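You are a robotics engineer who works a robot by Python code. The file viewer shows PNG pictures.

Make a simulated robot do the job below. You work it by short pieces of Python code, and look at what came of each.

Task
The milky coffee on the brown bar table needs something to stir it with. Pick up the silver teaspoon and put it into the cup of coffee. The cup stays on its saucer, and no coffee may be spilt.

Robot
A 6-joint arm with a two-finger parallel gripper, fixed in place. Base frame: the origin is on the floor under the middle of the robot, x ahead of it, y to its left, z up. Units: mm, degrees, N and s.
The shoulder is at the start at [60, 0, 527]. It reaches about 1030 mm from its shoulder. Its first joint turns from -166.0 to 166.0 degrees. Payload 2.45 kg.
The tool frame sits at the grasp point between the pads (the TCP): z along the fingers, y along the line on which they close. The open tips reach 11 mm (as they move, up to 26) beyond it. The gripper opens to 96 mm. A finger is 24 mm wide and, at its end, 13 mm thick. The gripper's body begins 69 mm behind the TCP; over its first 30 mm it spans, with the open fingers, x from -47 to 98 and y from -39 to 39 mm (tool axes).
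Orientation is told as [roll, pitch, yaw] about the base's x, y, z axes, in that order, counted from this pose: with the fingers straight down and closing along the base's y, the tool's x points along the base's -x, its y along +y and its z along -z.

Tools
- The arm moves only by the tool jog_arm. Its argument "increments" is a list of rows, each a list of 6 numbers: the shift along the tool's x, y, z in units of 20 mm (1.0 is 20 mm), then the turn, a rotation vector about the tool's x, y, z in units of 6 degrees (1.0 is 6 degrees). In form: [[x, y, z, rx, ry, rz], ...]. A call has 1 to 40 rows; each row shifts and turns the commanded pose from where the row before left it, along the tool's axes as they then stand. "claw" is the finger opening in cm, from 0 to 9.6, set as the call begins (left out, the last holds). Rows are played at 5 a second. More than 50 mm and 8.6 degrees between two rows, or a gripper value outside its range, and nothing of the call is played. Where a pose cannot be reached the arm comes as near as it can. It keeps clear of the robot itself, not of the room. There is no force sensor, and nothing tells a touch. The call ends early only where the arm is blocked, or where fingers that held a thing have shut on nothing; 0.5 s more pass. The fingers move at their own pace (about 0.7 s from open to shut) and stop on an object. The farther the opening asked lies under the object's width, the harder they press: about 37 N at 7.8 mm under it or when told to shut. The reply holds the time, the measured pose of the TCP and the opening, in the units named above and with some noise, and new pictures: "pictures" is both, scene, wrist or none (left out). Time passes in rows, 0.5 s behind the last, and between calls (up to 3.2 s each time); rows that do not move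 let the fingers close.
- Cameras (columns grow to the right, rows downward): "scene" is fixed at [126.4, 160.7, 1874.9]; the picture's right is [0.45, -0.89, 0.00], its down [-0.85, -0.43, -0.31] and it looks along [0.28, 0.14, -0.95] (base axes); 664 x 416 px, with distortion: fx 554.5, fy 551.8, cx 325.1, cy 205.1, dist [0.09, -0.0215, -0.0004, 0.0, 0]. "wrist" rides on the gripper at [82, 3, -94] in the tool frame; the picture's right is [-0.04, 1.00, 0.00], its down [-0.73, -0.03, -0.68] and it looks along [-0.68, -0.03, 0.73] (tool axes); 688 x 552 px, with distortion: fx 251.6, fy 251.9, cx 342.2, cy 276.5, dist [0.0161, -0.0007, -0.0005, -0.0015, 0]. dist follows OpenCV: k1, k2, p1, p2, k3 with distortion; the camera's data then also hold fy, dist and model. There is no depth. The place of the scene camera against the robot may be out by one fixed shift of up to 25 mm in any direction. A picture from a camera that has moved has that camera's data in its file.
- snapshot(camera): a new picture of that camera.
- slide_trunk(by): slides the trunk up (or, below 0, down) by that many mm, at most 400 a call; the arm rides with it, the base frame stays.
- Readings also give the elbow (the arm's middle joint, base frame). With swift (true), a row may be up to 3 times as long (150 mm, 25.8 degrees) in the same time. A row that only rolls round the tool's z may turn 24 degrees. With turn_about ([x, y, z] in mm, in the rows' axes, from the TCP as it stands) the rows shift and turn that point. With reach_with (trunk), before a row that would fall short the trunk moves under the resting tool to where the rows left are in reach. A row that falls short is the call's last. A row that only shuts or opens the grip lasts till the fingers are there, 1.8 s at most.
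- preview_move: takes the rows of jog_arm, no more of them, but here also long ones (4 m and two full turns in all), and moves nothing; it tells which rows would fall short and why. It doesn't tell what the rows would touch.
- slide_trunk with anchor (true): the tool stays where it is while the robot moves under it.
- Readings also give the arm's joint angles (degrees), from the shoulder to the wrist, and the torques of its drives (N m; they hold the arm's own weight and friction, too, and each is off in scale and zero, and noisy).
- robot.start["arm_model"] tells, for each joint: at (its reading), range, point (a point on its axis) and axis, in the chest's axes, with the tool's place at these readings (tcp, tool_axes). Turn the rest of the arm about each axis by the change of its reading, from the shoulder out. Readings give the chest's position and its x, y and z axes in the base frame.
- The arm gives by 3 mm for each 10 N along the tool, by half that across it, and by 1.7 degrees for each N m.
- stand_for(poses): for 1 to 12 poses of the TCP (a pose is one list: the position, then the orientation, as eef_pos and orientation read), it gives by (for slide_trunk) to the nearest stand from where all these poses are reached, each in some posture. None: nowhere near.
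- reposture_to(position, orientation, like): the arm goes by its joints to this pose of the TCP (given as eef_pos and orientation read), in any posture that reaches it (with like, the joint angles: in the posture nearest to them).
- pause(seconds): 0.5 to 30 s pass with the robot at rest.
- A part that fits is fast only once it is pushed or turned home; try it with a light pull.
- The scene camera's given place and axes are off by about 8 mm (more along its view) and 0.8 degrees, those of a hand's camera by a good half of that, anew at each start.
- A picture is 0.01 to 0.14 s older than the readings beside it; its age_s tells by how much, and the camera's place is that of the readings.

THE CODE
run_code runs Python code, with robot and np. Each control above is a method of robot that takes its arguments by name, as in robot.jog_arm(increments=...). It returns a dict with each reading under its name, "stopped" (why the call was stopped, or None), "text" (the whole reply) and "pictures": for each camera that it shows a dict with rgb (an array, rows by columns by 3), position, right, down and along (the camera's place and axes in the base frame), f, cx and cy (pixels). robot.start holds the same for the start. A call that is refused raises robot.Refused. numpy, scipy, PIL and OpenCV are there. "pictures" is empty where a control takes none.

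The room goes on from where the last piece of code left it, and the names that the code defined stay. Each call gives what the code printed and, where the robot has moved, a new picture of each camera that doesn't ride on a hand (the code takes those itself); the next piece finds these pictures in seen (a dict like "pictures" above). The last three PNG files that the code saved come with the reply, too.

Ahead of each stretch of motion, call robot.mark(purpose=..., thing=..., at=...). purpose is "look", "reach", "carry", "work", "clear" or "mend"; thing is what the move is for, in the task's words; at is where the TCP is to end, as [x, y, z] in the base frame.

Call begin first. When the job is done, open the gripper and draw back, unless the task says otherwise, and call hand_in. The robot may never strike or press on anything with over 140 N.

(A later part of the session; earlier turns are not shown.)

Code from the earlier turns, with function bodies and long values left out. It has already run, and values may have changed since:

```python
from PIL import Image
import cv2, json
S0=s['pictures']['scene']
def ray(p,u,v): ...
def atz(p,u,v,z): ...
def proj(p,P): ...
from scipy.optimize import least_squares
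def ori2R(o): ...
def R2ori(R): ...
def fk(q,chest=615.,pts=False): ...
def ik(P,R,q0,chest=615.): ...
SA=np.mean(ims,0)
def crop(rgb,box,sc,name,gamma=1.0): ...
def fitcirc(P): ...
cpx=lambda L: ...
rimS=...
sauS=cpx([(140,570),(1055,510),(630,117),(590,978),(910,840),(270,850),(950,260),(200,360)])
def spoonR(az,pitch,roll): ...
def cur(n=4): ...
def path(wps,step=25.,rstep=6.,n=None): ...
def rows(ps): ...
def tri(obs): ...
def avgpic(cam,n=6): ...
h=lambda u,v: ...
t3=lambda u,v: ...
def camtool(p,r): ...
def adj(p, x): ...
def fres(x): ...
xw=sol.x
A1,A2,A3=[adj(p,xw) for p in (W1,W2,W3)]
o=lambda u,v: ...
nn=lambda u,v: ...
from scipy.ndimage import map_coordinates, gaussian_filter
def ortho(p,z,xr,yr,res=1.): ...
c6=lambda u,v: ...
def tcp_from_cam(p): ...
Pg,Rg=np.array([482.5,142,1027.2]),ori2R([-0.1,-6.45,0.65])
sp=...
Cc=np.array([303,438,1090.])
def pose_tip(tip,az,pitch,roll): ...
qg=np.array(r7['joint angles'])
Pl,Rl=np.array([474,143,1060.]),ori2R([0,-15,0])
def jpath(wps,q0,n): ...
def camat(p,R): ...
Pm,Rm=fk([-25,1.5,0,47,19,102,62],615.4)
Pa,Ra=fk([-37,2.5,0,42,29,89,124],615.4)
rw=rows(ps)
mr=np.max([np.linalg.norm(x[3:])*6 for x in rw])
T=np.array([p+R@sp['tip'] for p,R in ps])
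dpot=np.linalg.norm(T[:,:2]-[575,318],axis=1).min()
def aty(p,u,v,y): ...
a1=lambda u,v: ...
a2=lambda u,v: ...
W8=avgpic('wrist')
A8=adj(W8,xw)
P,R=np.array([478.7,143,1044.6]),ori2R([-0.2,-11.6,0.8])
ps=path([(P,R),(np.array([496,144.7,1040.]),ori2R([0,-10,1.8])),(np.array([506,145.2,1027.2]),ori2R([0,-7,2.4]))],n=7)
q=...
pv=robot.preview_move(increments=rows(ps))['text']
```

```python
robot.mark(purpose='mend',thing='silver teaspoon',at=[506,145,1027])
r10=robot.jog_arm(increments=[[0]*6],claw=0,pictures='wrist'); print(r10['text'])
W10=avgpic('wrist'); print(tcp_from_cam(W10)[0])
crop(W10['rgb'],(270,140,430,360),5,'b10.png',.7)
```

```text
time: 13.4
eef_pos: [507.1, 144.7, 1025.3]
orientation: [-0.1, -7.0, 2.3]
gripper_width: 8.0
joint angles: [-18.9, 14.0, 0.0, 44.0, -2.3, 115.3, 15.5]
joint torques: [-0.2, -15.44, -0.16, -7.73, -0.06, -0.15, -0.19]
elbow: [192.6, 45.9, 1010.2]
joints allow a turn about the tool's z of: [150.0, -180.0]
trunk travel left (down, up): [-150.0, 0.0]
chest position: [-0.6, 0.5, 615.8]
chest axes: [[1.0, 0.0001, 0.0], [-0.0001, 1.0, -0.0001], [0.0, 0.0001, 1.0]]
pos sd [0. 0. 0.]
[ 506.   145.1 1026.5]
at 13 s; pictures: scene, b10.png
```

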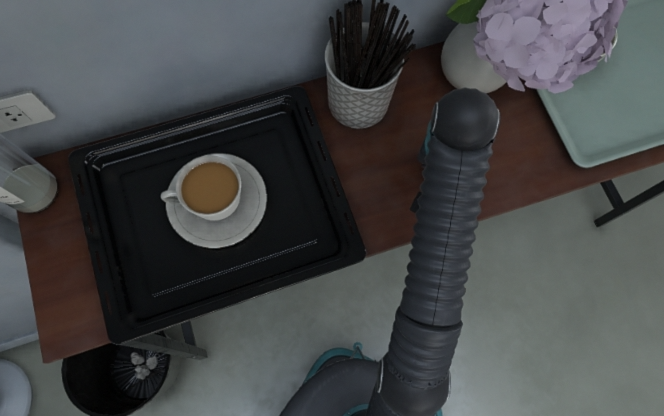

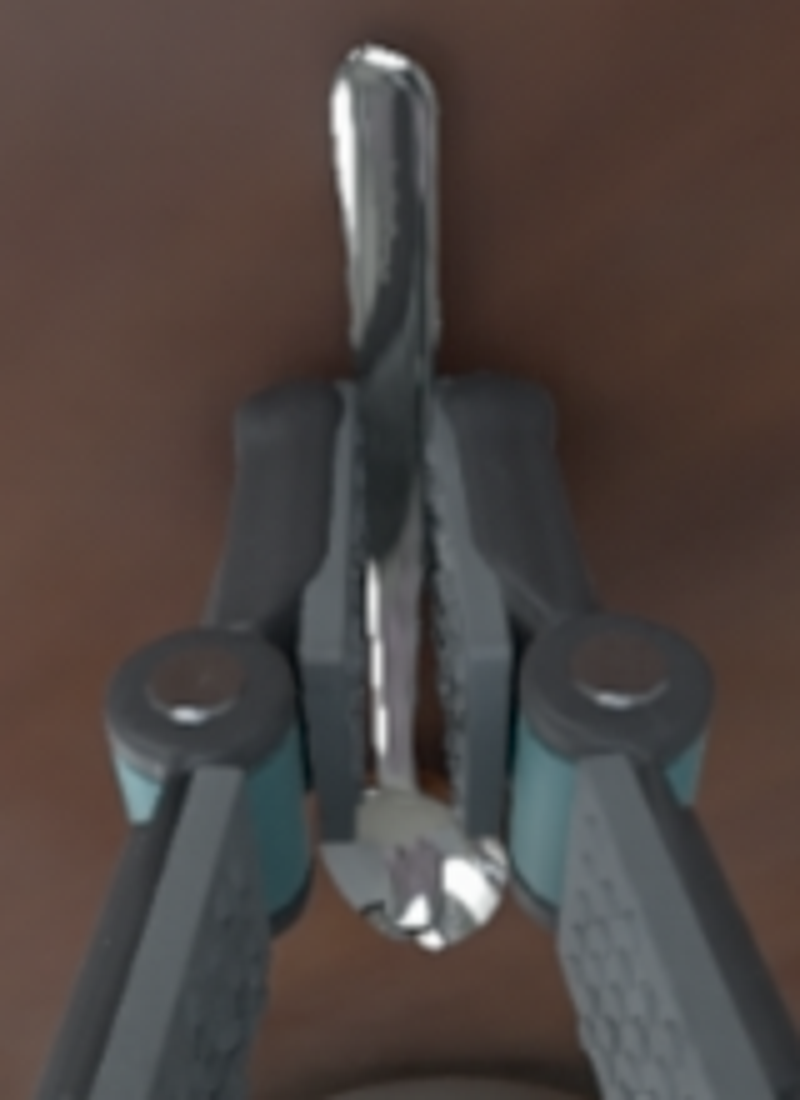

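```python
A10=adj(W10,xw); P10,R10=tcp_from_cam(W10)
c5=lambda u,v:(269.5+u/5,139.5+v/5)
sp={n:R10.T@(atz(A10,*c5(*uv),z)-P10) for n,uv,z in [('end',(380,45),1002),('neck',(398,790),1013),('tip',(432,952),1009)]}
print(sp)
Pg,Rg=np.array([506.5,145,1026.4]),ori2R([0,-7,2.35])
Pl,Rl=np.array([497,145,1062.]),ori2R([0,-16.5,1])
ps=path([(Pg,Rg),(Pl,Rl)],n=6)
pv=robot.preview_move(increments=rows(ps))['text']; print(pv)
if pv.startswith('every row'):
    robot.mark(purpose='carry',thing='silver teaspoon',at=[497,145,1062])
    r11=robot.jog_arm(increments=rows(ps),pictures='wrist'); print(r11['text'])
    W11=avgpic('wrist'); print(tcp_from_cam(W11)[0])
    crop(W11['rgb'],(270,140,430,360),5,'b11.png',.7)
```

```text
{'end': array([46.1, -0. , 19.1]), 'neck': array([-43.5,  -0.9,  18.9]), 'tip': array([-93.8,   3.5,  29. ])}
every row is in reach
time: 15.2
eef_pos: [498.3, 145.6, 1063.6]
orientation: [-0.2, -16.4, 1.1]
gripper_width: 8.0
joint angles: [-21.1, 10.7, 0.0, 43.0, -6.0, 110.7, 17.0]
joint torques: [0.23, -15.91, -0.01, -8.32, 0.0, -0.49, -0.22]
elbow: [170.0, 43.2, 1018.8]
joints allow a turn about the tool's z of: [150.0, -190.0]
trunk travel left (down, up): [-150.0, 0.0]
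chest position: [-0.5, 0.5, 615.8]
chest axes: [[1.0, 0.0, -0.0001], [0.0, 1.0, -0.0002], [0.0001, 0.0002, 1.0]]
pos sd [0. 0. 0.]
[ 498.4  147.2 1064.7]
at 15 s; pictures: scene, b11.png
```

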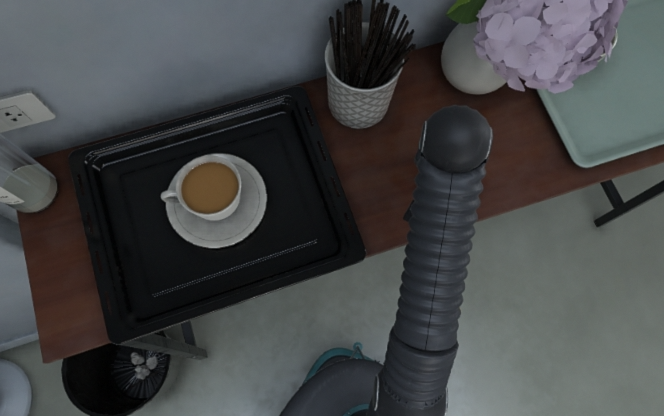

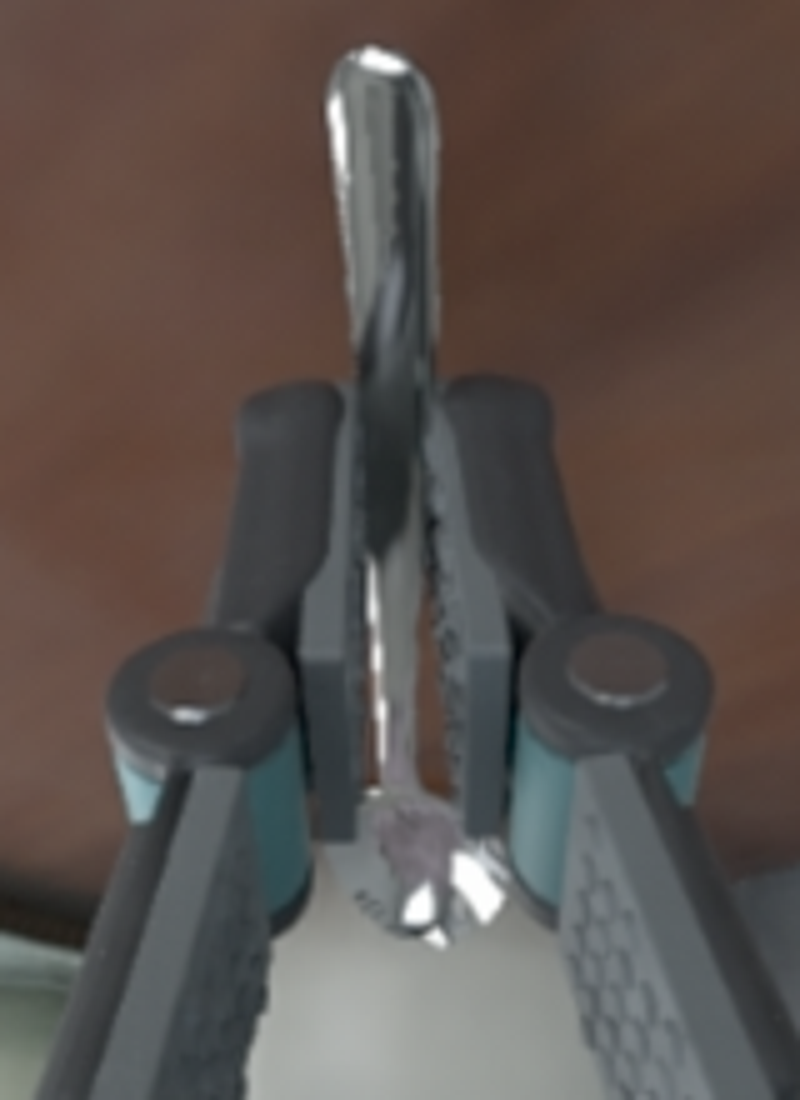

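```python
G=ori2R([0,-7,0])
Pl,Rl=np.array([498,145.8,1063.3]),ori2R([-0.1,-16.45,1.05])
Pm,Rm=fk([-26,2,0,47,18,101,65],615.4)
Pa,Ra=fk([-38,1.5,0,46,27,88,127],615.4)
ps,Q=jpath([(Pl,Rl),(Pm,Rm),(Pa,Ra)],np.array(r11['joint angles']),20)
rw=rows(ps); mr=np.max([np.linalg.norm(x[3:])*6 for x in rw]); pv=robot.preview_move(increments=rw)['text']; print(len(rw),mr,pv)
T=np.array([p+R@sp['tip'] for p,R in ps]); dpot=np.linalg.norm(T[:,:2]-[575,318],axis=1).min(); print(T[::2],dpot,proj(camat(Pa,Ra),Cc))
if pv.startswith('every row') and mr<8.5 and dpot>125 and T[:,2].min()>1055:
    robot.mark(purpose='carry',thing='silver teaspoon',at=[float(x) for x in Pa.round()])
    r12=robot.jog_arm(increments=rw,pictures='wrist'); print(r12['text'])
    W12=avgpic('wrist'); S12=avgpic('scene'); print(tcp_from_cam(W12)[0],Pa,R2ori(Ra))
    crop(W12['rgb'],(0,0,688,552),2,'a12.png',.8); crop(W12['rgb'],(170,90,430,360),4,'b12.png',.8)
```

```text
20 6.741247206883452 every row is in reach
[[ 596.1  151.1 1062. ]
 [ 585.6  158.6 1070.3]
 [ 566.2  171.3 1083.3]
 [ 540.2  187.  1096.9]
 [ 513.5  203.4 1105.7]
 [ 494.1  219.3 1105.2]
 [ 472.3  239.7 1101.1]
 [ 446.5  263.  1097.6]
 [ 420.6  285.  1096.1]
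 [ 399.1  302.4 1096.4]
 [ 385.8  312.8 1097.4]] 127.42742706076801 [[252.7 169.3]]
time: 19.7
eef_pos: [348.2, 352.6, 1179.3]
orientation: [29.7, 43.5, -66.3]
gripper_width: 8.0
joint angles: [-37.9, 1.1, 0.0, 46.5, 27.2, 87.7, 126.6]
joint torques: [0.21, -11.07, -0.07, -7.58, 0.68, -1.2, -0.21]
elbow: [100.5, 30.8, 1031.3]
joints allow a turn about the tool's z of: [40.0, -300.0]
trunk travel left (down, up): [-150.0, 0.0]
chest position: [-0.6, 0.5, 615.9]
chest axes: [[1.0, 0.0, 0.0], [0.0, 1.0, -0.0001], [0.0, 0.0001, 1.0]]
pos sd [0. 0. 0.]
pos sd [0. 0. 0.]
[ 347.2  354.6 1180.3] [ 349.5  353.7 1179. ] [ 29.4  43.4 -66.8]
at 20 s; pictures: scene, a12.png, b12.png
```

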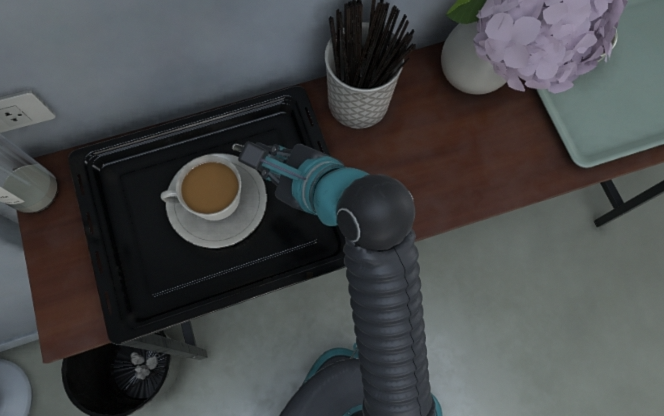

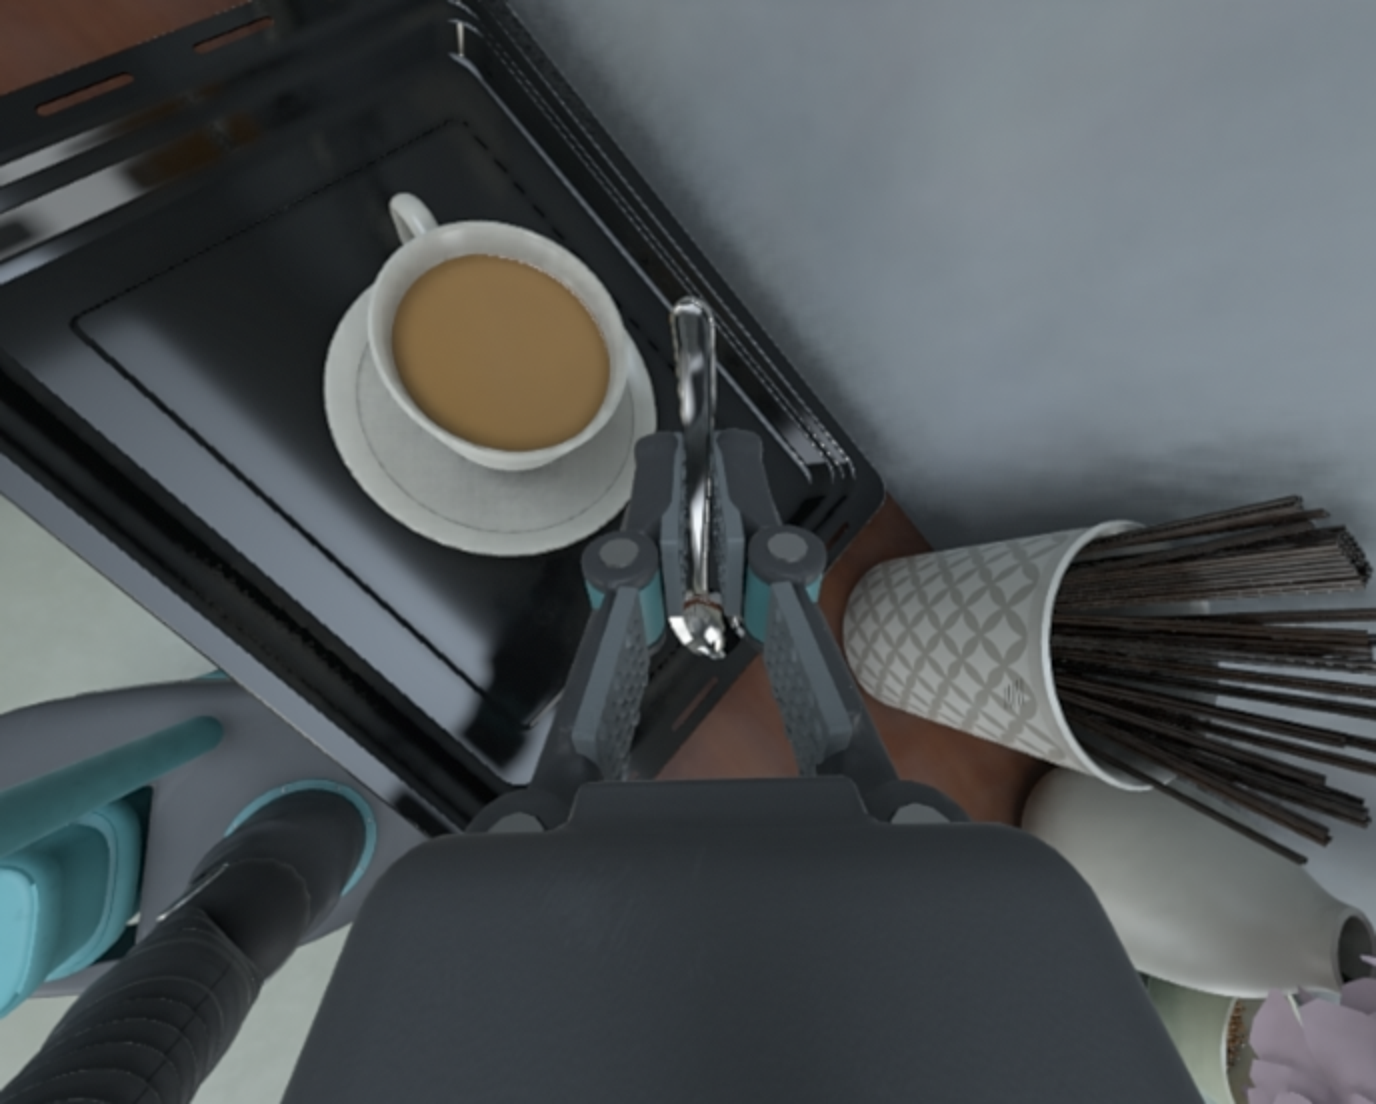

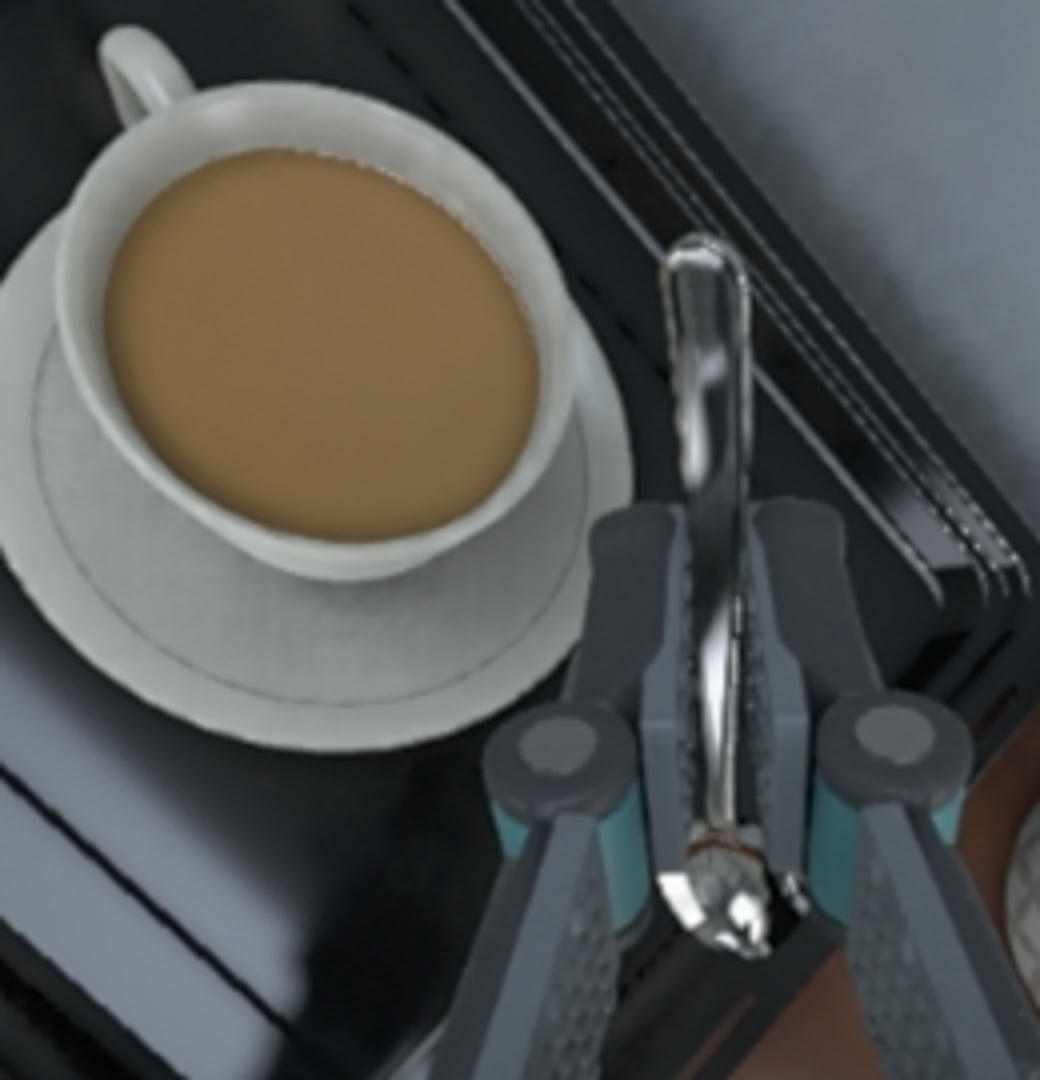

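```python
A12=adj(W12,xw)
c4=lambda L:[(169.5+u/4,89.5+v/4) for u,v in L]
rimW=c4([(55,300),(68,207),(125,130),(200,90),(290,80),(400,108),(500,190),(560,285),(576,370),(545,465),(470,535),(210,526),(140,470),(85,395)])
sauW=[h(u,v) for u,v in [(324,385),(340,320),(360,483),(420,535),(510,556),(580,540),(656,420),(645,362)]]
def coffee(p,box):
    a=np.array(p['rgb'],float); d=gaussian_filter(a[...,0]-a[...,2],.5); x0,y0,x1,y1=box
    big=cv2.resize(d[y0:y1,x0:x1],None,fx=4,fy=4,interpolation=cv2.INTER_CUBIC)
    cs=cv2.findContours((big>24).astype(np.uint8),cv2.RETR_EXTERNAL,cv2.CHAIN_APPROX_NONE)[0]
    c=max(cs,key=len)[:,0]; return (c+.5)/4-.5+[x0,y0]
cw=coffee(W12,(180,110,320,240)); cw=cw[cw[:,1]<185][::25]
Sx=dict(S0); Sx['rgb']=SA
cs=coffee(Sx,(170,150,250,225)); cs=cs[(cs[:,1]+.6*(cs[:,0]-210))<187][::15]
pts=[((360.9,229.8,1021.5),t3(1045,665)),((407.2,276.4,1021.3),t3(1005,555)),((452.5,322.5,1021.3),t3(967,452)),((382.8,179.2,1002),o(333,905) if callable(o) else (349.5+33.3,139.5+90.5))]
def cres(p,L,c,z,r): return [np.linalg.norm(atz(p,u,v,z)[:2]-c)-r for u,v in L]
def res(x):
    S=adj(S0,x[:6]); c=x[6:8]; zr,rr,zc,rc,zs,rs=x[8:14]; c2=c+x[14:16]
    out=cres(S,rimS,c,zr,rr)+cres(A12,rimW,c,zr,rr)+cres(S,cs,c,zc,rc)+cres(A12,cw,c,zc,rc)+cres(S,sauS,c2,zs,rs)+cres(A12,sauW,c2,zs,rs)
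    for X,uv in pts: out+=list((atz(S,*uv,X[2])-X)[:2]/1.5)
    for uv in (t3(150,1085),t3(1100,770),t3(1990,490)): out.append((atz(S,*uv,1000)[:2].sum()-517)/3)
    return np.r_[out,x[:3]/14,x[3:6]/.6,x[14:16]/1.5]
sol=least_squares(res,np.r_[np.zeros(6),303,438,1090,49,1075,43,1020,80,0,0]); print(sol.x,np.abs(sol.fun).max(),np.sqrt(np.diag(np.linalg.inv(sol.jac.T@sol.jac))))
xs=sol.x[:6]
for z in (1075,1085,1095): print(z,fitcirc([atz(A12,u,v,z) for u,v in rimW]))
print('end',R12:=tcp_from_cam(W12)[1].T@(tri([(A12,*h(692,296)),(adj(S0,xs),232.5,146)])[0]-tcp_from_cam(W12)[0]))
crop(S12['rgb'],(150,120,330,260),6,'s12.png',.7)
```

```text
[  -0.     1.1   -0.7   -0.3    0.3    0.1  301.3  441.3 1086.    48.7
 1073.7   42.8 1017.6   81.2    0.     0.4] 3.0019964402472774 [5.9 6.1 3.7 0.4 0.4 0.1 0.2 1.2 2.2 0.5 2.4 0.5 2.7 0.7 0.4 0.8]
1075 (array([301. , 446.9]), np.float64(51.02327711794053), array([-0.3, -0.1,  0.1,  0.4,  0.6,  0.6, -1.3, -0.6,  0.4,  0.2,  0.5,
        0.5, -0.4, -0.6]))
1085 (array([301.2, 441.9]), np.float64(48.66944972518666), array([-0.3, -0.1,  0.1,  0.4,  0.5,  0.5, -1.3, -0.6,  0.3,  0.2,  0.5,
        0.5, -0.4, -0.6]))
1095 (array([301.4, 436.9]), np.float64(46.31562233243496), array([-0.3, -0.1,  0.1,  0.4,  0.5,  0.5, -1.2, -0.5,  0.3,  0.2,  0.4,
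        0.5, -0.3, -0.6]))
end [46.7 -0.2 18.3]
at 20 s; pictures: s12.png
```

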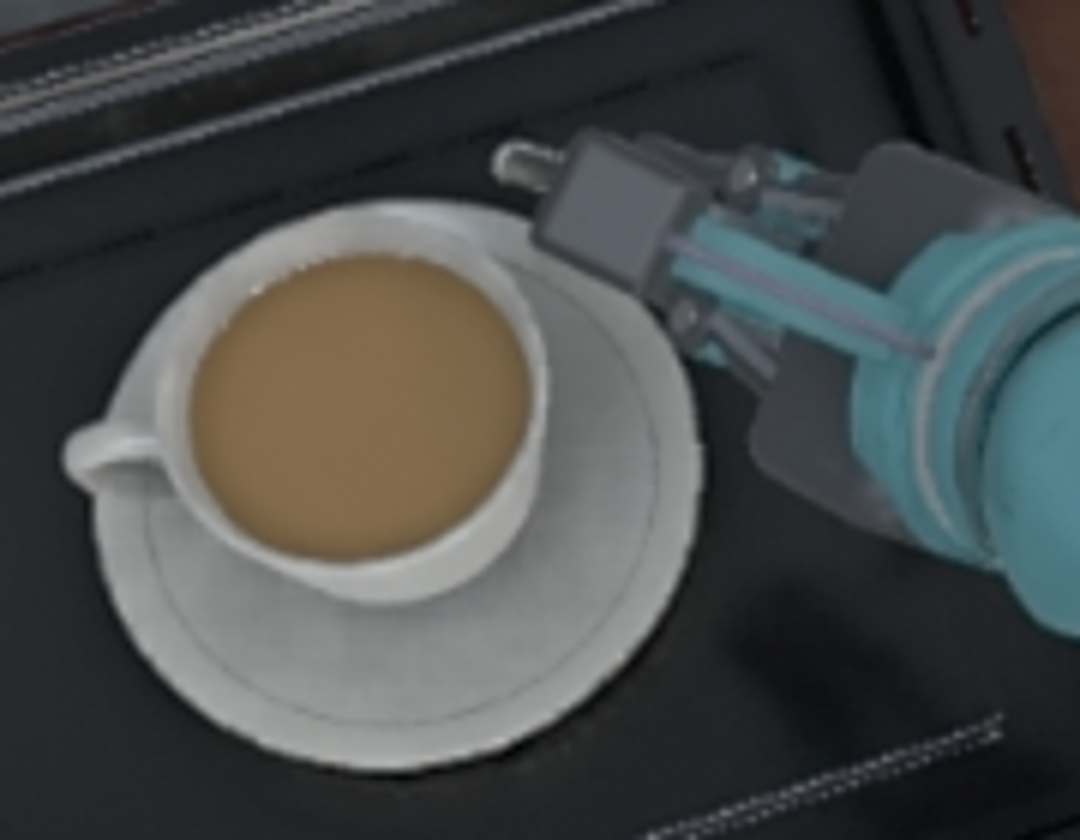

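```python
Cc=np.array([301.3,441.3,1086.])
hv=lambda az:np.array([np.cos(np.radians(az)),np.sin(np.radians(az)),0])
P,R=np.array([348.,353.6,1179.6]),ori2R([29.6,43.5,-66.4])
def cuppose(off,z,az,pit,roll): return pose_tip(np.r_[(Cc+off*hv(az))[:2],z],az,pit,roll)
w1=pose_tip([328,395,1105],-76,61,17); w2=cuppose(11,1092,-83,65,10); w3=cuppose(14,1062,-86,62,7); wf=cuppose(21,1021,-88,57,5)
ps,Q=jpath([(P,R),w1,w2,w3],np.array(r12['joint angles']),16)
ang=np.linspace(0,2*np.pi,180); ring=lambda r,z:np.c_[Cc[0]+r*np.cos(ang),Cc[1]+r*np.sin(ang),np.full(180,z)]
cupP=np.vstack([ring(48.7,1086),ring(45.5,1086),ring(42.8,1074),ring(41,1050),ring(37,1030)])
def handpts(op): return np.array([[x,s*(op/2+t),z] for x in (-12,-6,0,6,12) for s in (-1,1) for t,z in ((0,26),(13,26),(13,10),(20,-10),(24,-20))]+[[x,y,-69] for x in (-47,98) for y in (-39,0,39)])
spP=np.array([sp['tip'],sp['neck'],sp['end'],[0,0,21],[-70,16,22],[-70,-13,32],[-70,3,34]])
from scipy.spatial.distance import cdist
def clear(p,R,op=8): 
    H=handpts(op)@R.T+p; return round(cdist(H,cupP).min(),1),round(H[:,2].min(),1),round(cdist(spP@R.T+p,cupP).min(),1)
for (p,r),q in zip(ps,Q): print(p,q,'tip',p+r@sp['tip'],clear(p,r))
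print(wf[0],ik(*wf,Q[-1],615.4),clear(*wf),clear(*wf,18))
rw=rows(ps); print(robot.preview_move(increments=rw)['text'])
```

```text
[ 348.   353.6 1179.6] [-38.    1.3   0.   46.2  27.2  87.9 126.8] tip [ 384.7  313.  1098. ] (np.float64(73.4), np.float64(1148.9), np.float64(80.8))
[ 347.6  358.  1182.8] [-38.4   2.    0.   45.   27.4  87.9 128. ] tip [ 383.3  318.3 1100.4] (np.float64(74.2), np.float64(1152.3), np.float64(76.6))
[ 346.6  364.7 1186.9] [-39.    2.9   0.   43.5  27.7  87.9 129.8] tip [ 380.7  326.2 1103.2] (np.float64(75.4), np.float64(1156.7), np.float64(70.3))
[ 344.7  373.1 1190.8] [-39.8   3.9   0.   41.8  28.1  87.8 132. ] tip [ 376.6  336.  1105.6] (np.float64(77.0), np.float64(1161.0), np.float64(62.4))
[ 341.8  382.6 1193.8] [-40.8   4.9   0.   40.3  28.5  87.7 134.5] tip [ 370.9  347.  1106.9] (np.float64(78.8), np.float64(1164.5), np.float64(53.6))
[ 337.5  392.7 1195.4] [-41.9   5.8   0.   39.1  28.9  87.5 137.1] tip [ 363.6  358.6 1107. ] (np.float64(80.7), np.float64(1166.7), np.float64(44.6))
[ 331.9  402.9 1196. ] [-43.1   6.5   0.   38.3  29.2  87.3 139.6] tip [ 354.8  370.  1106.3] (np.float64(83.1), np.float64(1167.9), np.float64(37.1))
[ 324.9  412.5 1196.1] [-44.5   7.    0.   37.9  29.5  86.9 142. ] tip [ 344.7  380.7 1105.3] (np.float64(86.5), np.float64(1168.5), np.float64(32.2))
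[ 316.7  421.1 1196.5] [-45.8   7.2   0.   37.8  29.6  86.4 144. ] tip [ 334.   390.4 1104.8] (np.float64(89.0), np.float64(1169.3), np.float64(22.2))
[ 307.6  429.4 1197.6] [-47.3   7.1   0.   38.2  29.6  85.5 145.7] tip [ 323.   399.9 1105.1] (np.float64(91.3), np.float64(1170.9), np.float64(19.1))
[ 299.8  441.7 1196.4] [-49.    6.3   0.   40.6  29.6  82.4 147.3] tip [ 312.7  414.8 1102.7] (np.float64(87.7), np.float64(1170.5), np.float64(23.6))
[ 294.6  452.1 1191.5] [-50.4   5.3   0.   43.8  29.6  79.2 148.4] tip [ 305.2  427.1 1097.1] (np.float64(81.1), np.float64(1166.3), np.float64(32.7))
[ 292.7  456.  1183.6] [-50.9   4.6   0.   46.3  29.5  77.8 148.6] tip [ 301.9  430.8 1089. ] (np.float64(72.8), np.float64(1158.5), np.float64(34.8))
[ 292.7  457.4 1175. ] [-51.2   4.    0.   48.3  29.2  77.2 148.5] tip [ 301.   431.  1080.7] (np.float64(64.1), np.float64(1149.9), np.float64(29.8))
[ 293.2  457.9 1166.9] [-51.3   3.5   0.   50.   28.9  76.8 148.3] tip [ 301.1  430.1 1072.9] (np.float64(55.9), np.float64(1141.6), np.float64(28.0))
[ 294.   457.8 1160. ] [-51.4   3.2   0.   51.3  28.5  76.7 148.1] tip [ 301.7  428.7 1066.4] (np.float64(49.0), np.float64(1134.5), np.float64(27.6))
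[ 294.6  457.4 1155.2] [-51.4   2.9   0.   52.2  28.3  76.6 147.8] tip [ 302.3  427.3 1062. ] (np.float64(44.3), np.float64(1129.6), np.float64(27.1))
[ 295.7  458.5 1111.3] (array([-52.4,   1.3,   0. ,  59.4,  25.7,  75.7, 147. ]), np.float64(2.5519669640268504e-13)) (np.float64(6.5), np.float64(1084.7), np.float64(16.8)) (np.float64(4.0), np.float64(1084.4), np.float64(16.8))
every row is in reach
at 20 s; pictures: scene
```

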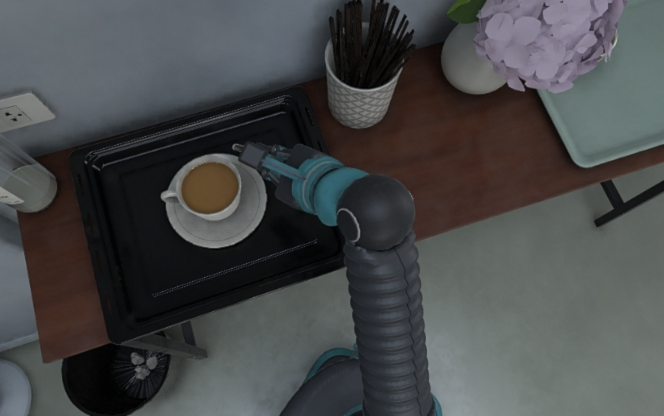

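```python
w1=pose_tip([328,395,1105],-77,61,16); w2=cuppose(11,1092,-86,65,7); w3=cuppose(15,1060,-90,62,2)
ps,Q=jpath([(P,R),w1,w2,w3],np.array(r12['joint angles']),17)
rw=rows(ps); pv=robot.preview_move(increments=rw)['text']; cl=min(clear(p,r)[2] for p,r in ps); print(pv,cl,Q[-1])
if pv.startswith('every row') and cl>15:
    robot.mark(purpose='carry',thing='silver teaspoon',at=[float(x) for x in w3[0].round()])
    r13=robot.jog_arm(increments=rw,pictures='wrist'); print(r13['text'])
    W13=avgpic('wrist'); S13=avgpic('scene'); print(tcp_from_cam(W13)[0],w3[0],R2ori(w3[1]))
    crop(W13['rgb'],(0,0,688,552),2,'a13.png',.8); crop(W13['rgb'],(230,180,470,410),5,'b13.png',.8)
```

```text
every row is in reach 19.6 [-50.2   3.6   0.   51.6  30.6  78.1 148.2]
time: 23.5
eef_pos: [299.0, 456.1, 1153.0]
orientation: [1.0, 54.8, -91.4]
gripper_width: 8.0
joint angles: [-50.0, 3.7, 0.0, 51.3, 30.5, 78.4, 148.7]
joint torques: [0.0, -13.4, -0.02, -9.03, 0.77, -1.19, -0.21]
elbow: [102.1, 51.7, 1026.4]
joints allow a turn about the tool's z of: [20.0, -320.0]
trunk travel left (down, up): [-150.0, 0.0]
chest position: [-0.6, 0.5, 615.8]
chest axes: [[1.0, 0.0, 0.0], [0.0, 1.0, -0.0002], [0.0, 0.0002, 1.0]]
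pos sd [0. 0. 0.]
pos sd [0. 0. 0.]
[ 298.5  458.5 1154.4] [ 297.2  456.5 1153.4] [  1.6  55.  -90.4]
at 24 s; pictures: scene, a13.png, b13.png
```

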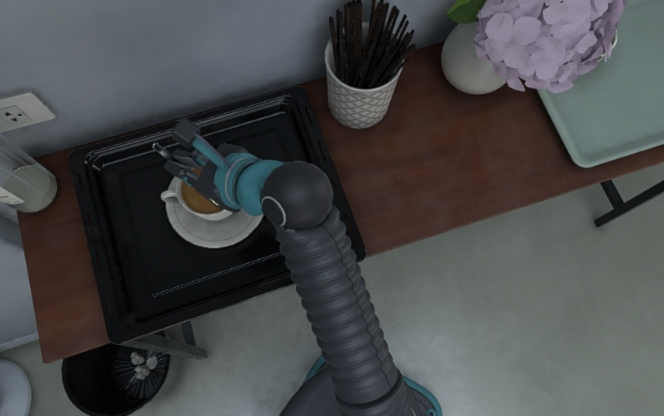

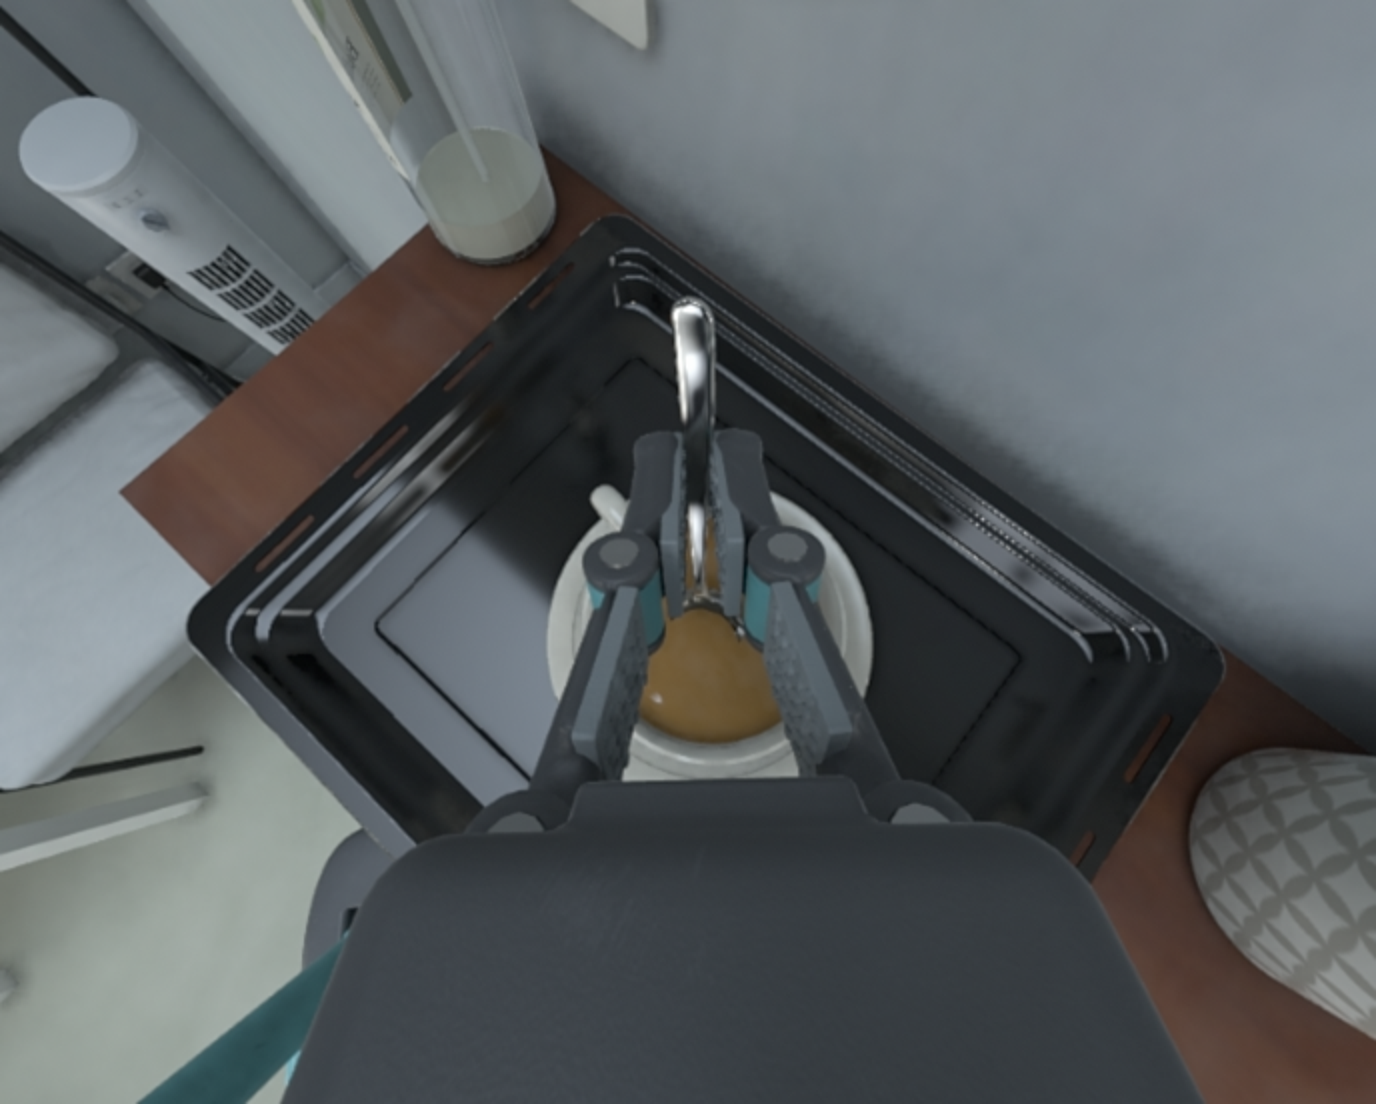

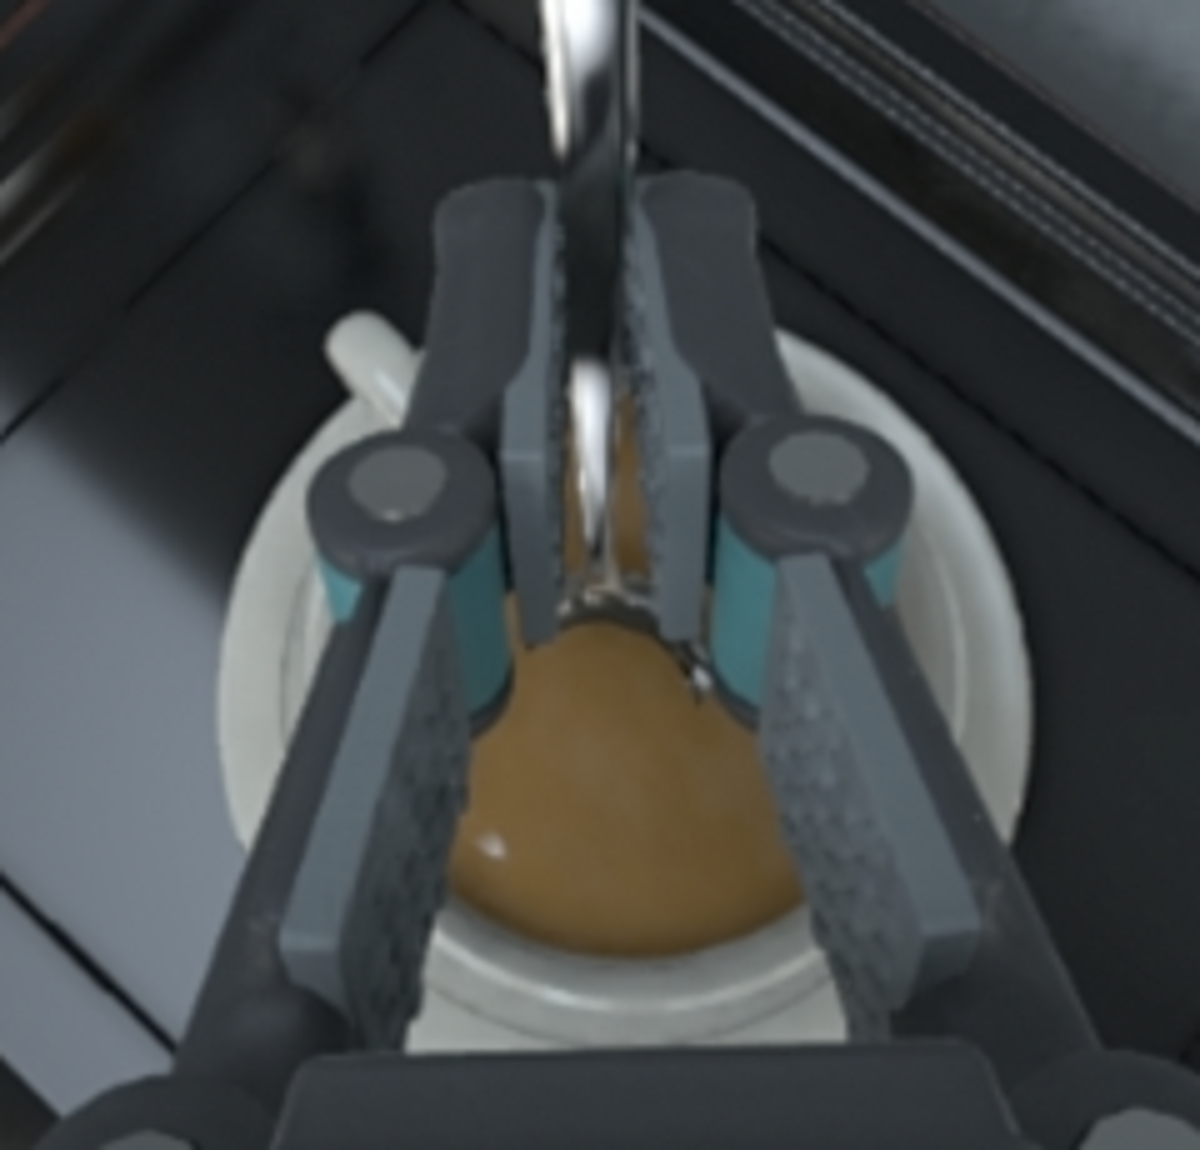

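```python
A13=adj(W13,xw)
d5=lambda L:[(229.5+u/5,179.5+v/5) for u,v in L]
rim13=d5([(435,945),(520,995),(625,1017),(730,1000),(815,957),(968,705),(955,620),(925,545),(298,690),(312,630)])
cof13=d5([(452,893),(530,940),(630,959),(730,942),(803,903)])
sau13=d5([(217,700),(240,575),(300,450),(245,868),(1032,710),(1000,570),(920,430),(800,340),(1012,845)])
def res2(x):
    c=x[6:8]; zr,rr,zc,rc,zs,rs=x[8:14]; c2=c+x[14:16]
    return np.r_[res(x),cres(A13,rim13,c,zr,rr),cres(A13,cof13,c,zc,rc),cres(A13,sau13,c2,zs,rs)]
sol2=least_squares(res2,sol.x); print(sol2.x,sol2.fun[-24:])
for a,b in [((72,325),(376,627)),((456,118),(637,359)),((85,95),(380,452)),((233,35),(467,367))]:
    print(tri([(A12,*h(*a)),(A13,*h(*b))]))
P13,R13=tcp_from_cam(W13)
for uv in d5([(525,650),(600,620),(700,700)]):
    X=atz(A13,*uv,sol2.x[10]); print(X,R13.T@(X-P13))
im=cv2.resize(W13['rgb'][180:410,230:470].astype(np.uint8),None,fx=5,fy=5,interpolation=cv2.INTER_CUBIC)
for r_,z_ in ((48.7,1086),(42.8,1073.7),(81.2,1017.6)):
    for u,v in proj(A13,ring(r_,z_)): cv2.circle(im,(int((u-229.5)*5),int((v-179.5)*5)),2,(255,0,0),-1)
Image.fromarray(im).save('ov.png')
```

```text
[  -1.7   -0.4    0.4   -0.4    0.4    0.1  301.4  441.1 1086.4   48.4
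 1074.1   42.8 1017.6   81.     0.1    0.4] [-0.8 -0.3  0.  -0.2 -0.4  0.9 -0.3 -1.2 -0.4 -2.  -0.2 -0.1 -0.   0.3
  0.8 -0.8 -1.   0.5 -0.1  0.2 -1.   0.1  0.   0.3]
(array([122.5, 457.9, 998.2]), array([0.5, 0.5]))
(array([ 270.9,  603.8, 1005.2]), array([1.2, 1.2]))
(array([ 131.8,  549.9, 1018.5]), array([0.3, 0.3]))
(array([ 179.3,  595.4, 1021.3]), array([0.1, 0.1]))
[ 286.   444.6 1074.1] [-73.8 -12.8  34.5]
[ 298.   448.5 1074.1] [-71.4  -0.9  38. ]
[ 312.5  435.2 1074.1] [-78.9  14.   27.7]
at 24 s; pictures: ov.png
```

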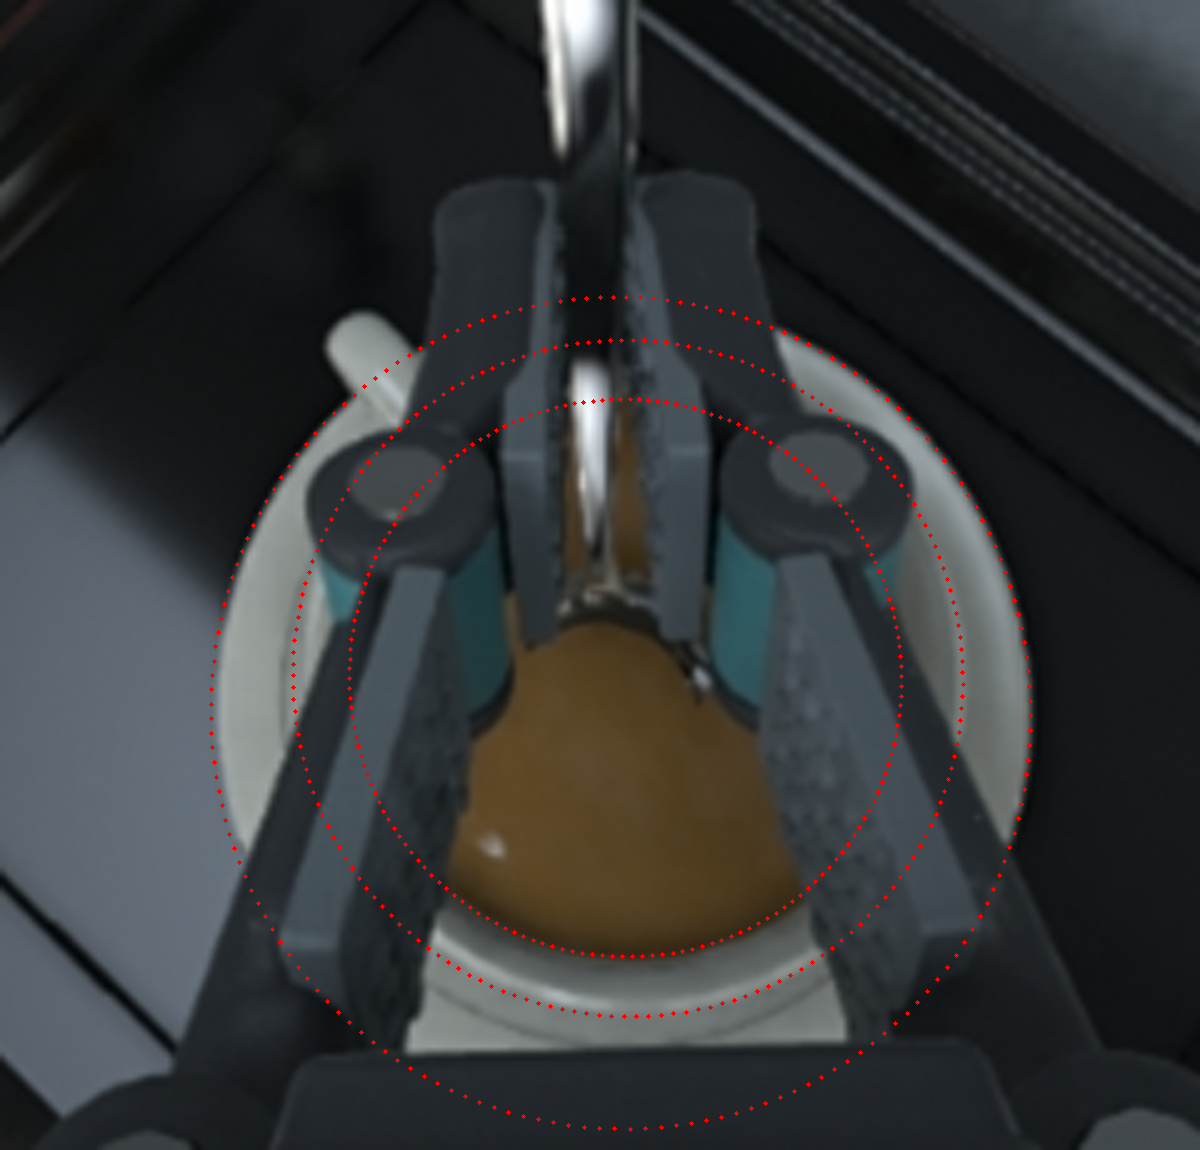

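```python
P,R=np.array([298.5,457.3,1153.6]),ori2R([1.1,54.8,-91.2])
Pf,Rf=cuppose(22.5,1018.5,-90,57.5,0); Pf[0]=301.2
ps=path([(P,R),(Pf,Rf)],n=9)
rw=rows(ps); pv=robot.preview_move(increments=rw)['text']; print(pv,Pf,clear(Pf,Rf),clear(Pf,Rf,16))
if pv.startswith('every row') and clear(Pf,Rf,16)[0]>5:
    robot.mark(purpose='carry',thing='silver teaspoon',at=[float(x) for x in Pf.round()])
    r14=robot.jog_arm(increments=rw,pictures='wrist'); print(r14['text'])
    W14=avgpic('wrist'); S14=avgpic('scene'); print(tcp_from_cam(W14)[0]); A14=adj(W14,xw)
    im=cv2.resize((255*(W14['rgb'][130:410,210:490]/255)**.75).astype(np.uint8),None,fx=4,fy=4,interpolation=cv2.INTER_CUBIC)
    for r_,z_ in ((48.7,1086),(42.8,1073.7),(81.2,1017.6)):
        for u,v in proj(A14,ring(r_,z_)): cv2.circle(im,(int((u-209.5)*4),int((v-129.5)*4)),1,(255,0,0),-1)
    Image.fromarray(im).save('ov.png'); crop(S14['rgb'],(130,110,310,260),6,'s14.png',.7)
```

```text
every row is in reach [ 301.2  456.1 1109.4] (np.float64(9.6), np.float64(1083.6), np.float64(17.6)) (np.float64(8.3), np.float64(1083.6), np.float64(17.6))
time: 25.7
eef_pos: [301.7, 456.9, 1108.4]
orientation: [0.4, 50.7, -89.7]
gripper_width: 8.0
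joint angles: [-49.7, 2.1, 0.0, 59.1, 30.6, 77.7, 144.3]
joint torques: [0.05, -13.19, -0.08, -9.77, 0.82, -1.07, -0.19]
elbow: [99.2, 42.6, 1030.2]
joints allow a turn about the tool's z of: [20.0, -310.0]
trunk travel left (down, up): [-150.0, 0.0]
chest position: [-0.6, 0.5, 615.8]
chest axes: [[1.0, 0.0, 0.0], [0.0, 1.0, -0.0002], [0.0, 0.0002, 1.0]]
pos sd [0. 0. 0.]
pos sd [0. 0. 0.]
[ 303.2  456.3 1110.4]
at 26 s; pictures: scene, ov.png, s14.png
```

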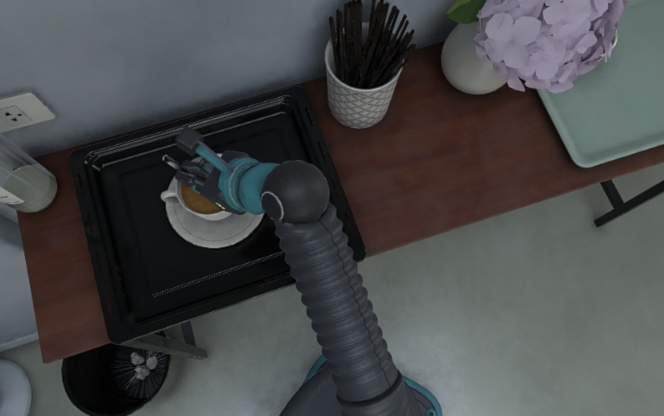

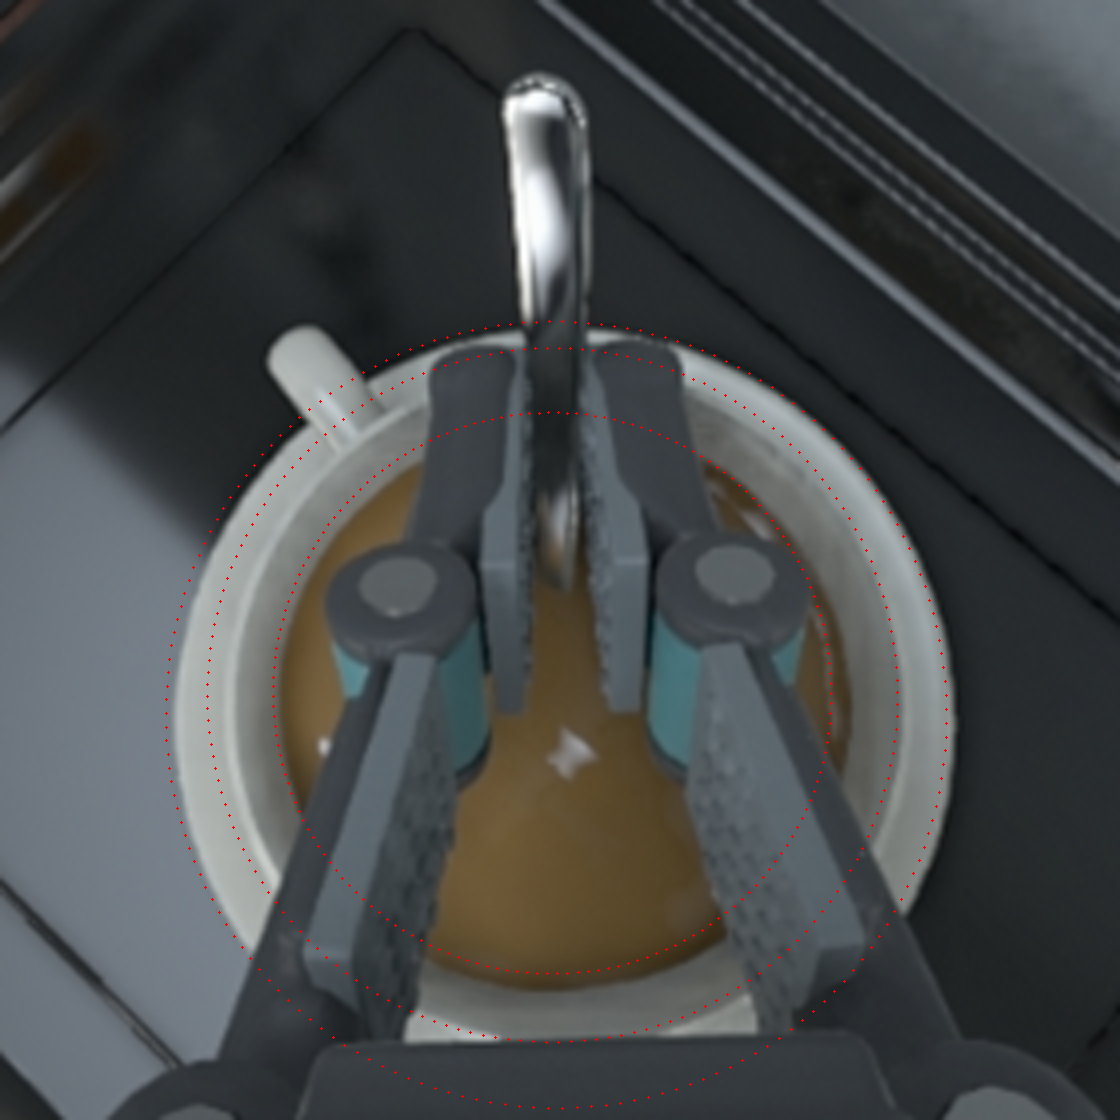

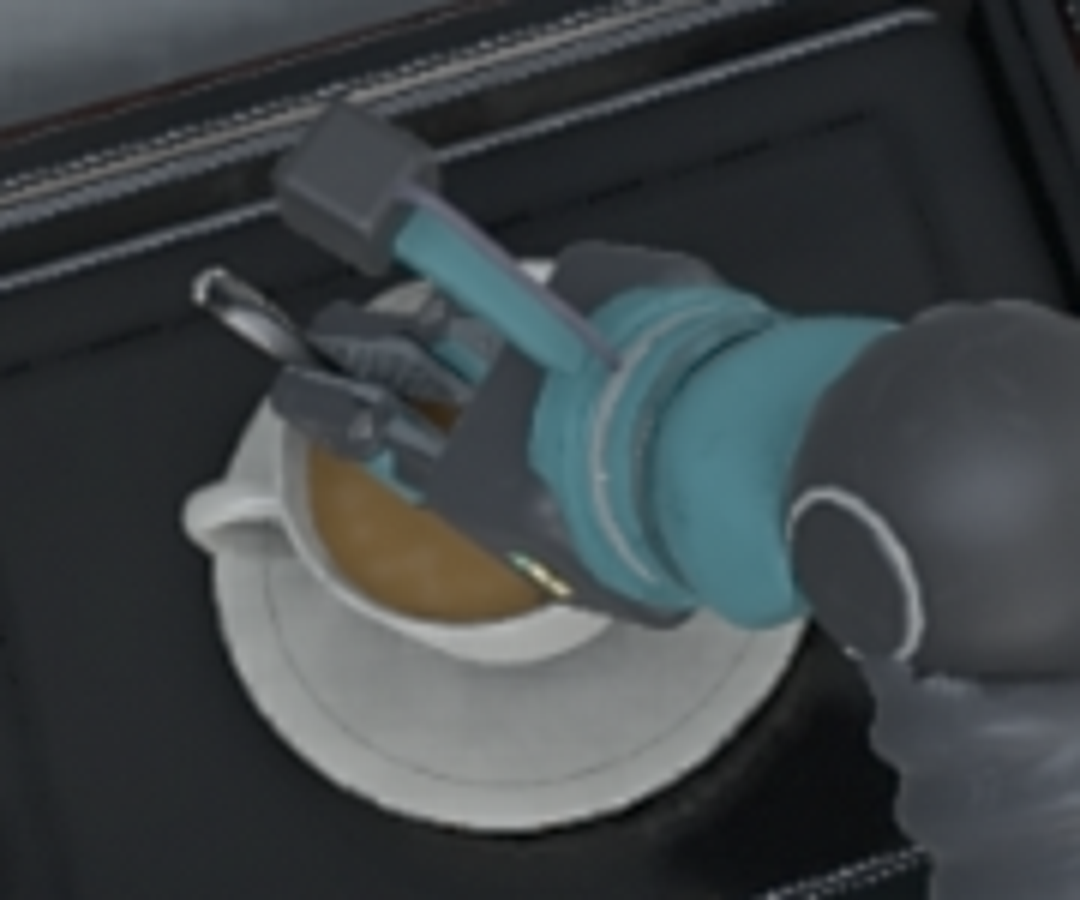

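```python
robot.mark(purpose='clear',thing='silver teaspoon',at=[float(x) for x in Pf.round()])
r15=robot.jog_arm(increments=[[0]*6],claw=1.7,pictures='wrist'); print(r15['text'])
W15=avgpic('wrist'); S15=avgpic('scene')
crop(W15['rgb'],(210,130,490,410),4,'w15.png',.75); crop(S15['rgb'],(130,110,310,260),6,'s15.png',.7)
```

```text
time: 26.5
eef_pos: [302.0, 454.7, 1109.1]
orientation: [0.5, 50.5, -89.6]
gripper_width: 17.3
joint angles: [-49.8, 2.1, 0.0, 59.0, 30.5, 77.8, 144.5]
joint torques: [-0.22, -12.8, -0.01, -9.83, 0.75, -1.02, -0.16]
elbow: [99.2, 42.6, 1030.2]
joints allow a turn about the tool's z of: [20.0, -310.0]
trunk travel left (down, up): [-150.0, 0.0]
chest position: [-0.6, 0.5, 615.9]
chest axes: [[1.0, 0.0, 0.0], [0.0, 1.0, -0.0002], [0.0, 0.0002, 1.0]]
pos sd [0. 0. 0.]
pos sd [0. 0. 0.]
at 27 s; pictures: scene, w15.png, s15.png
```

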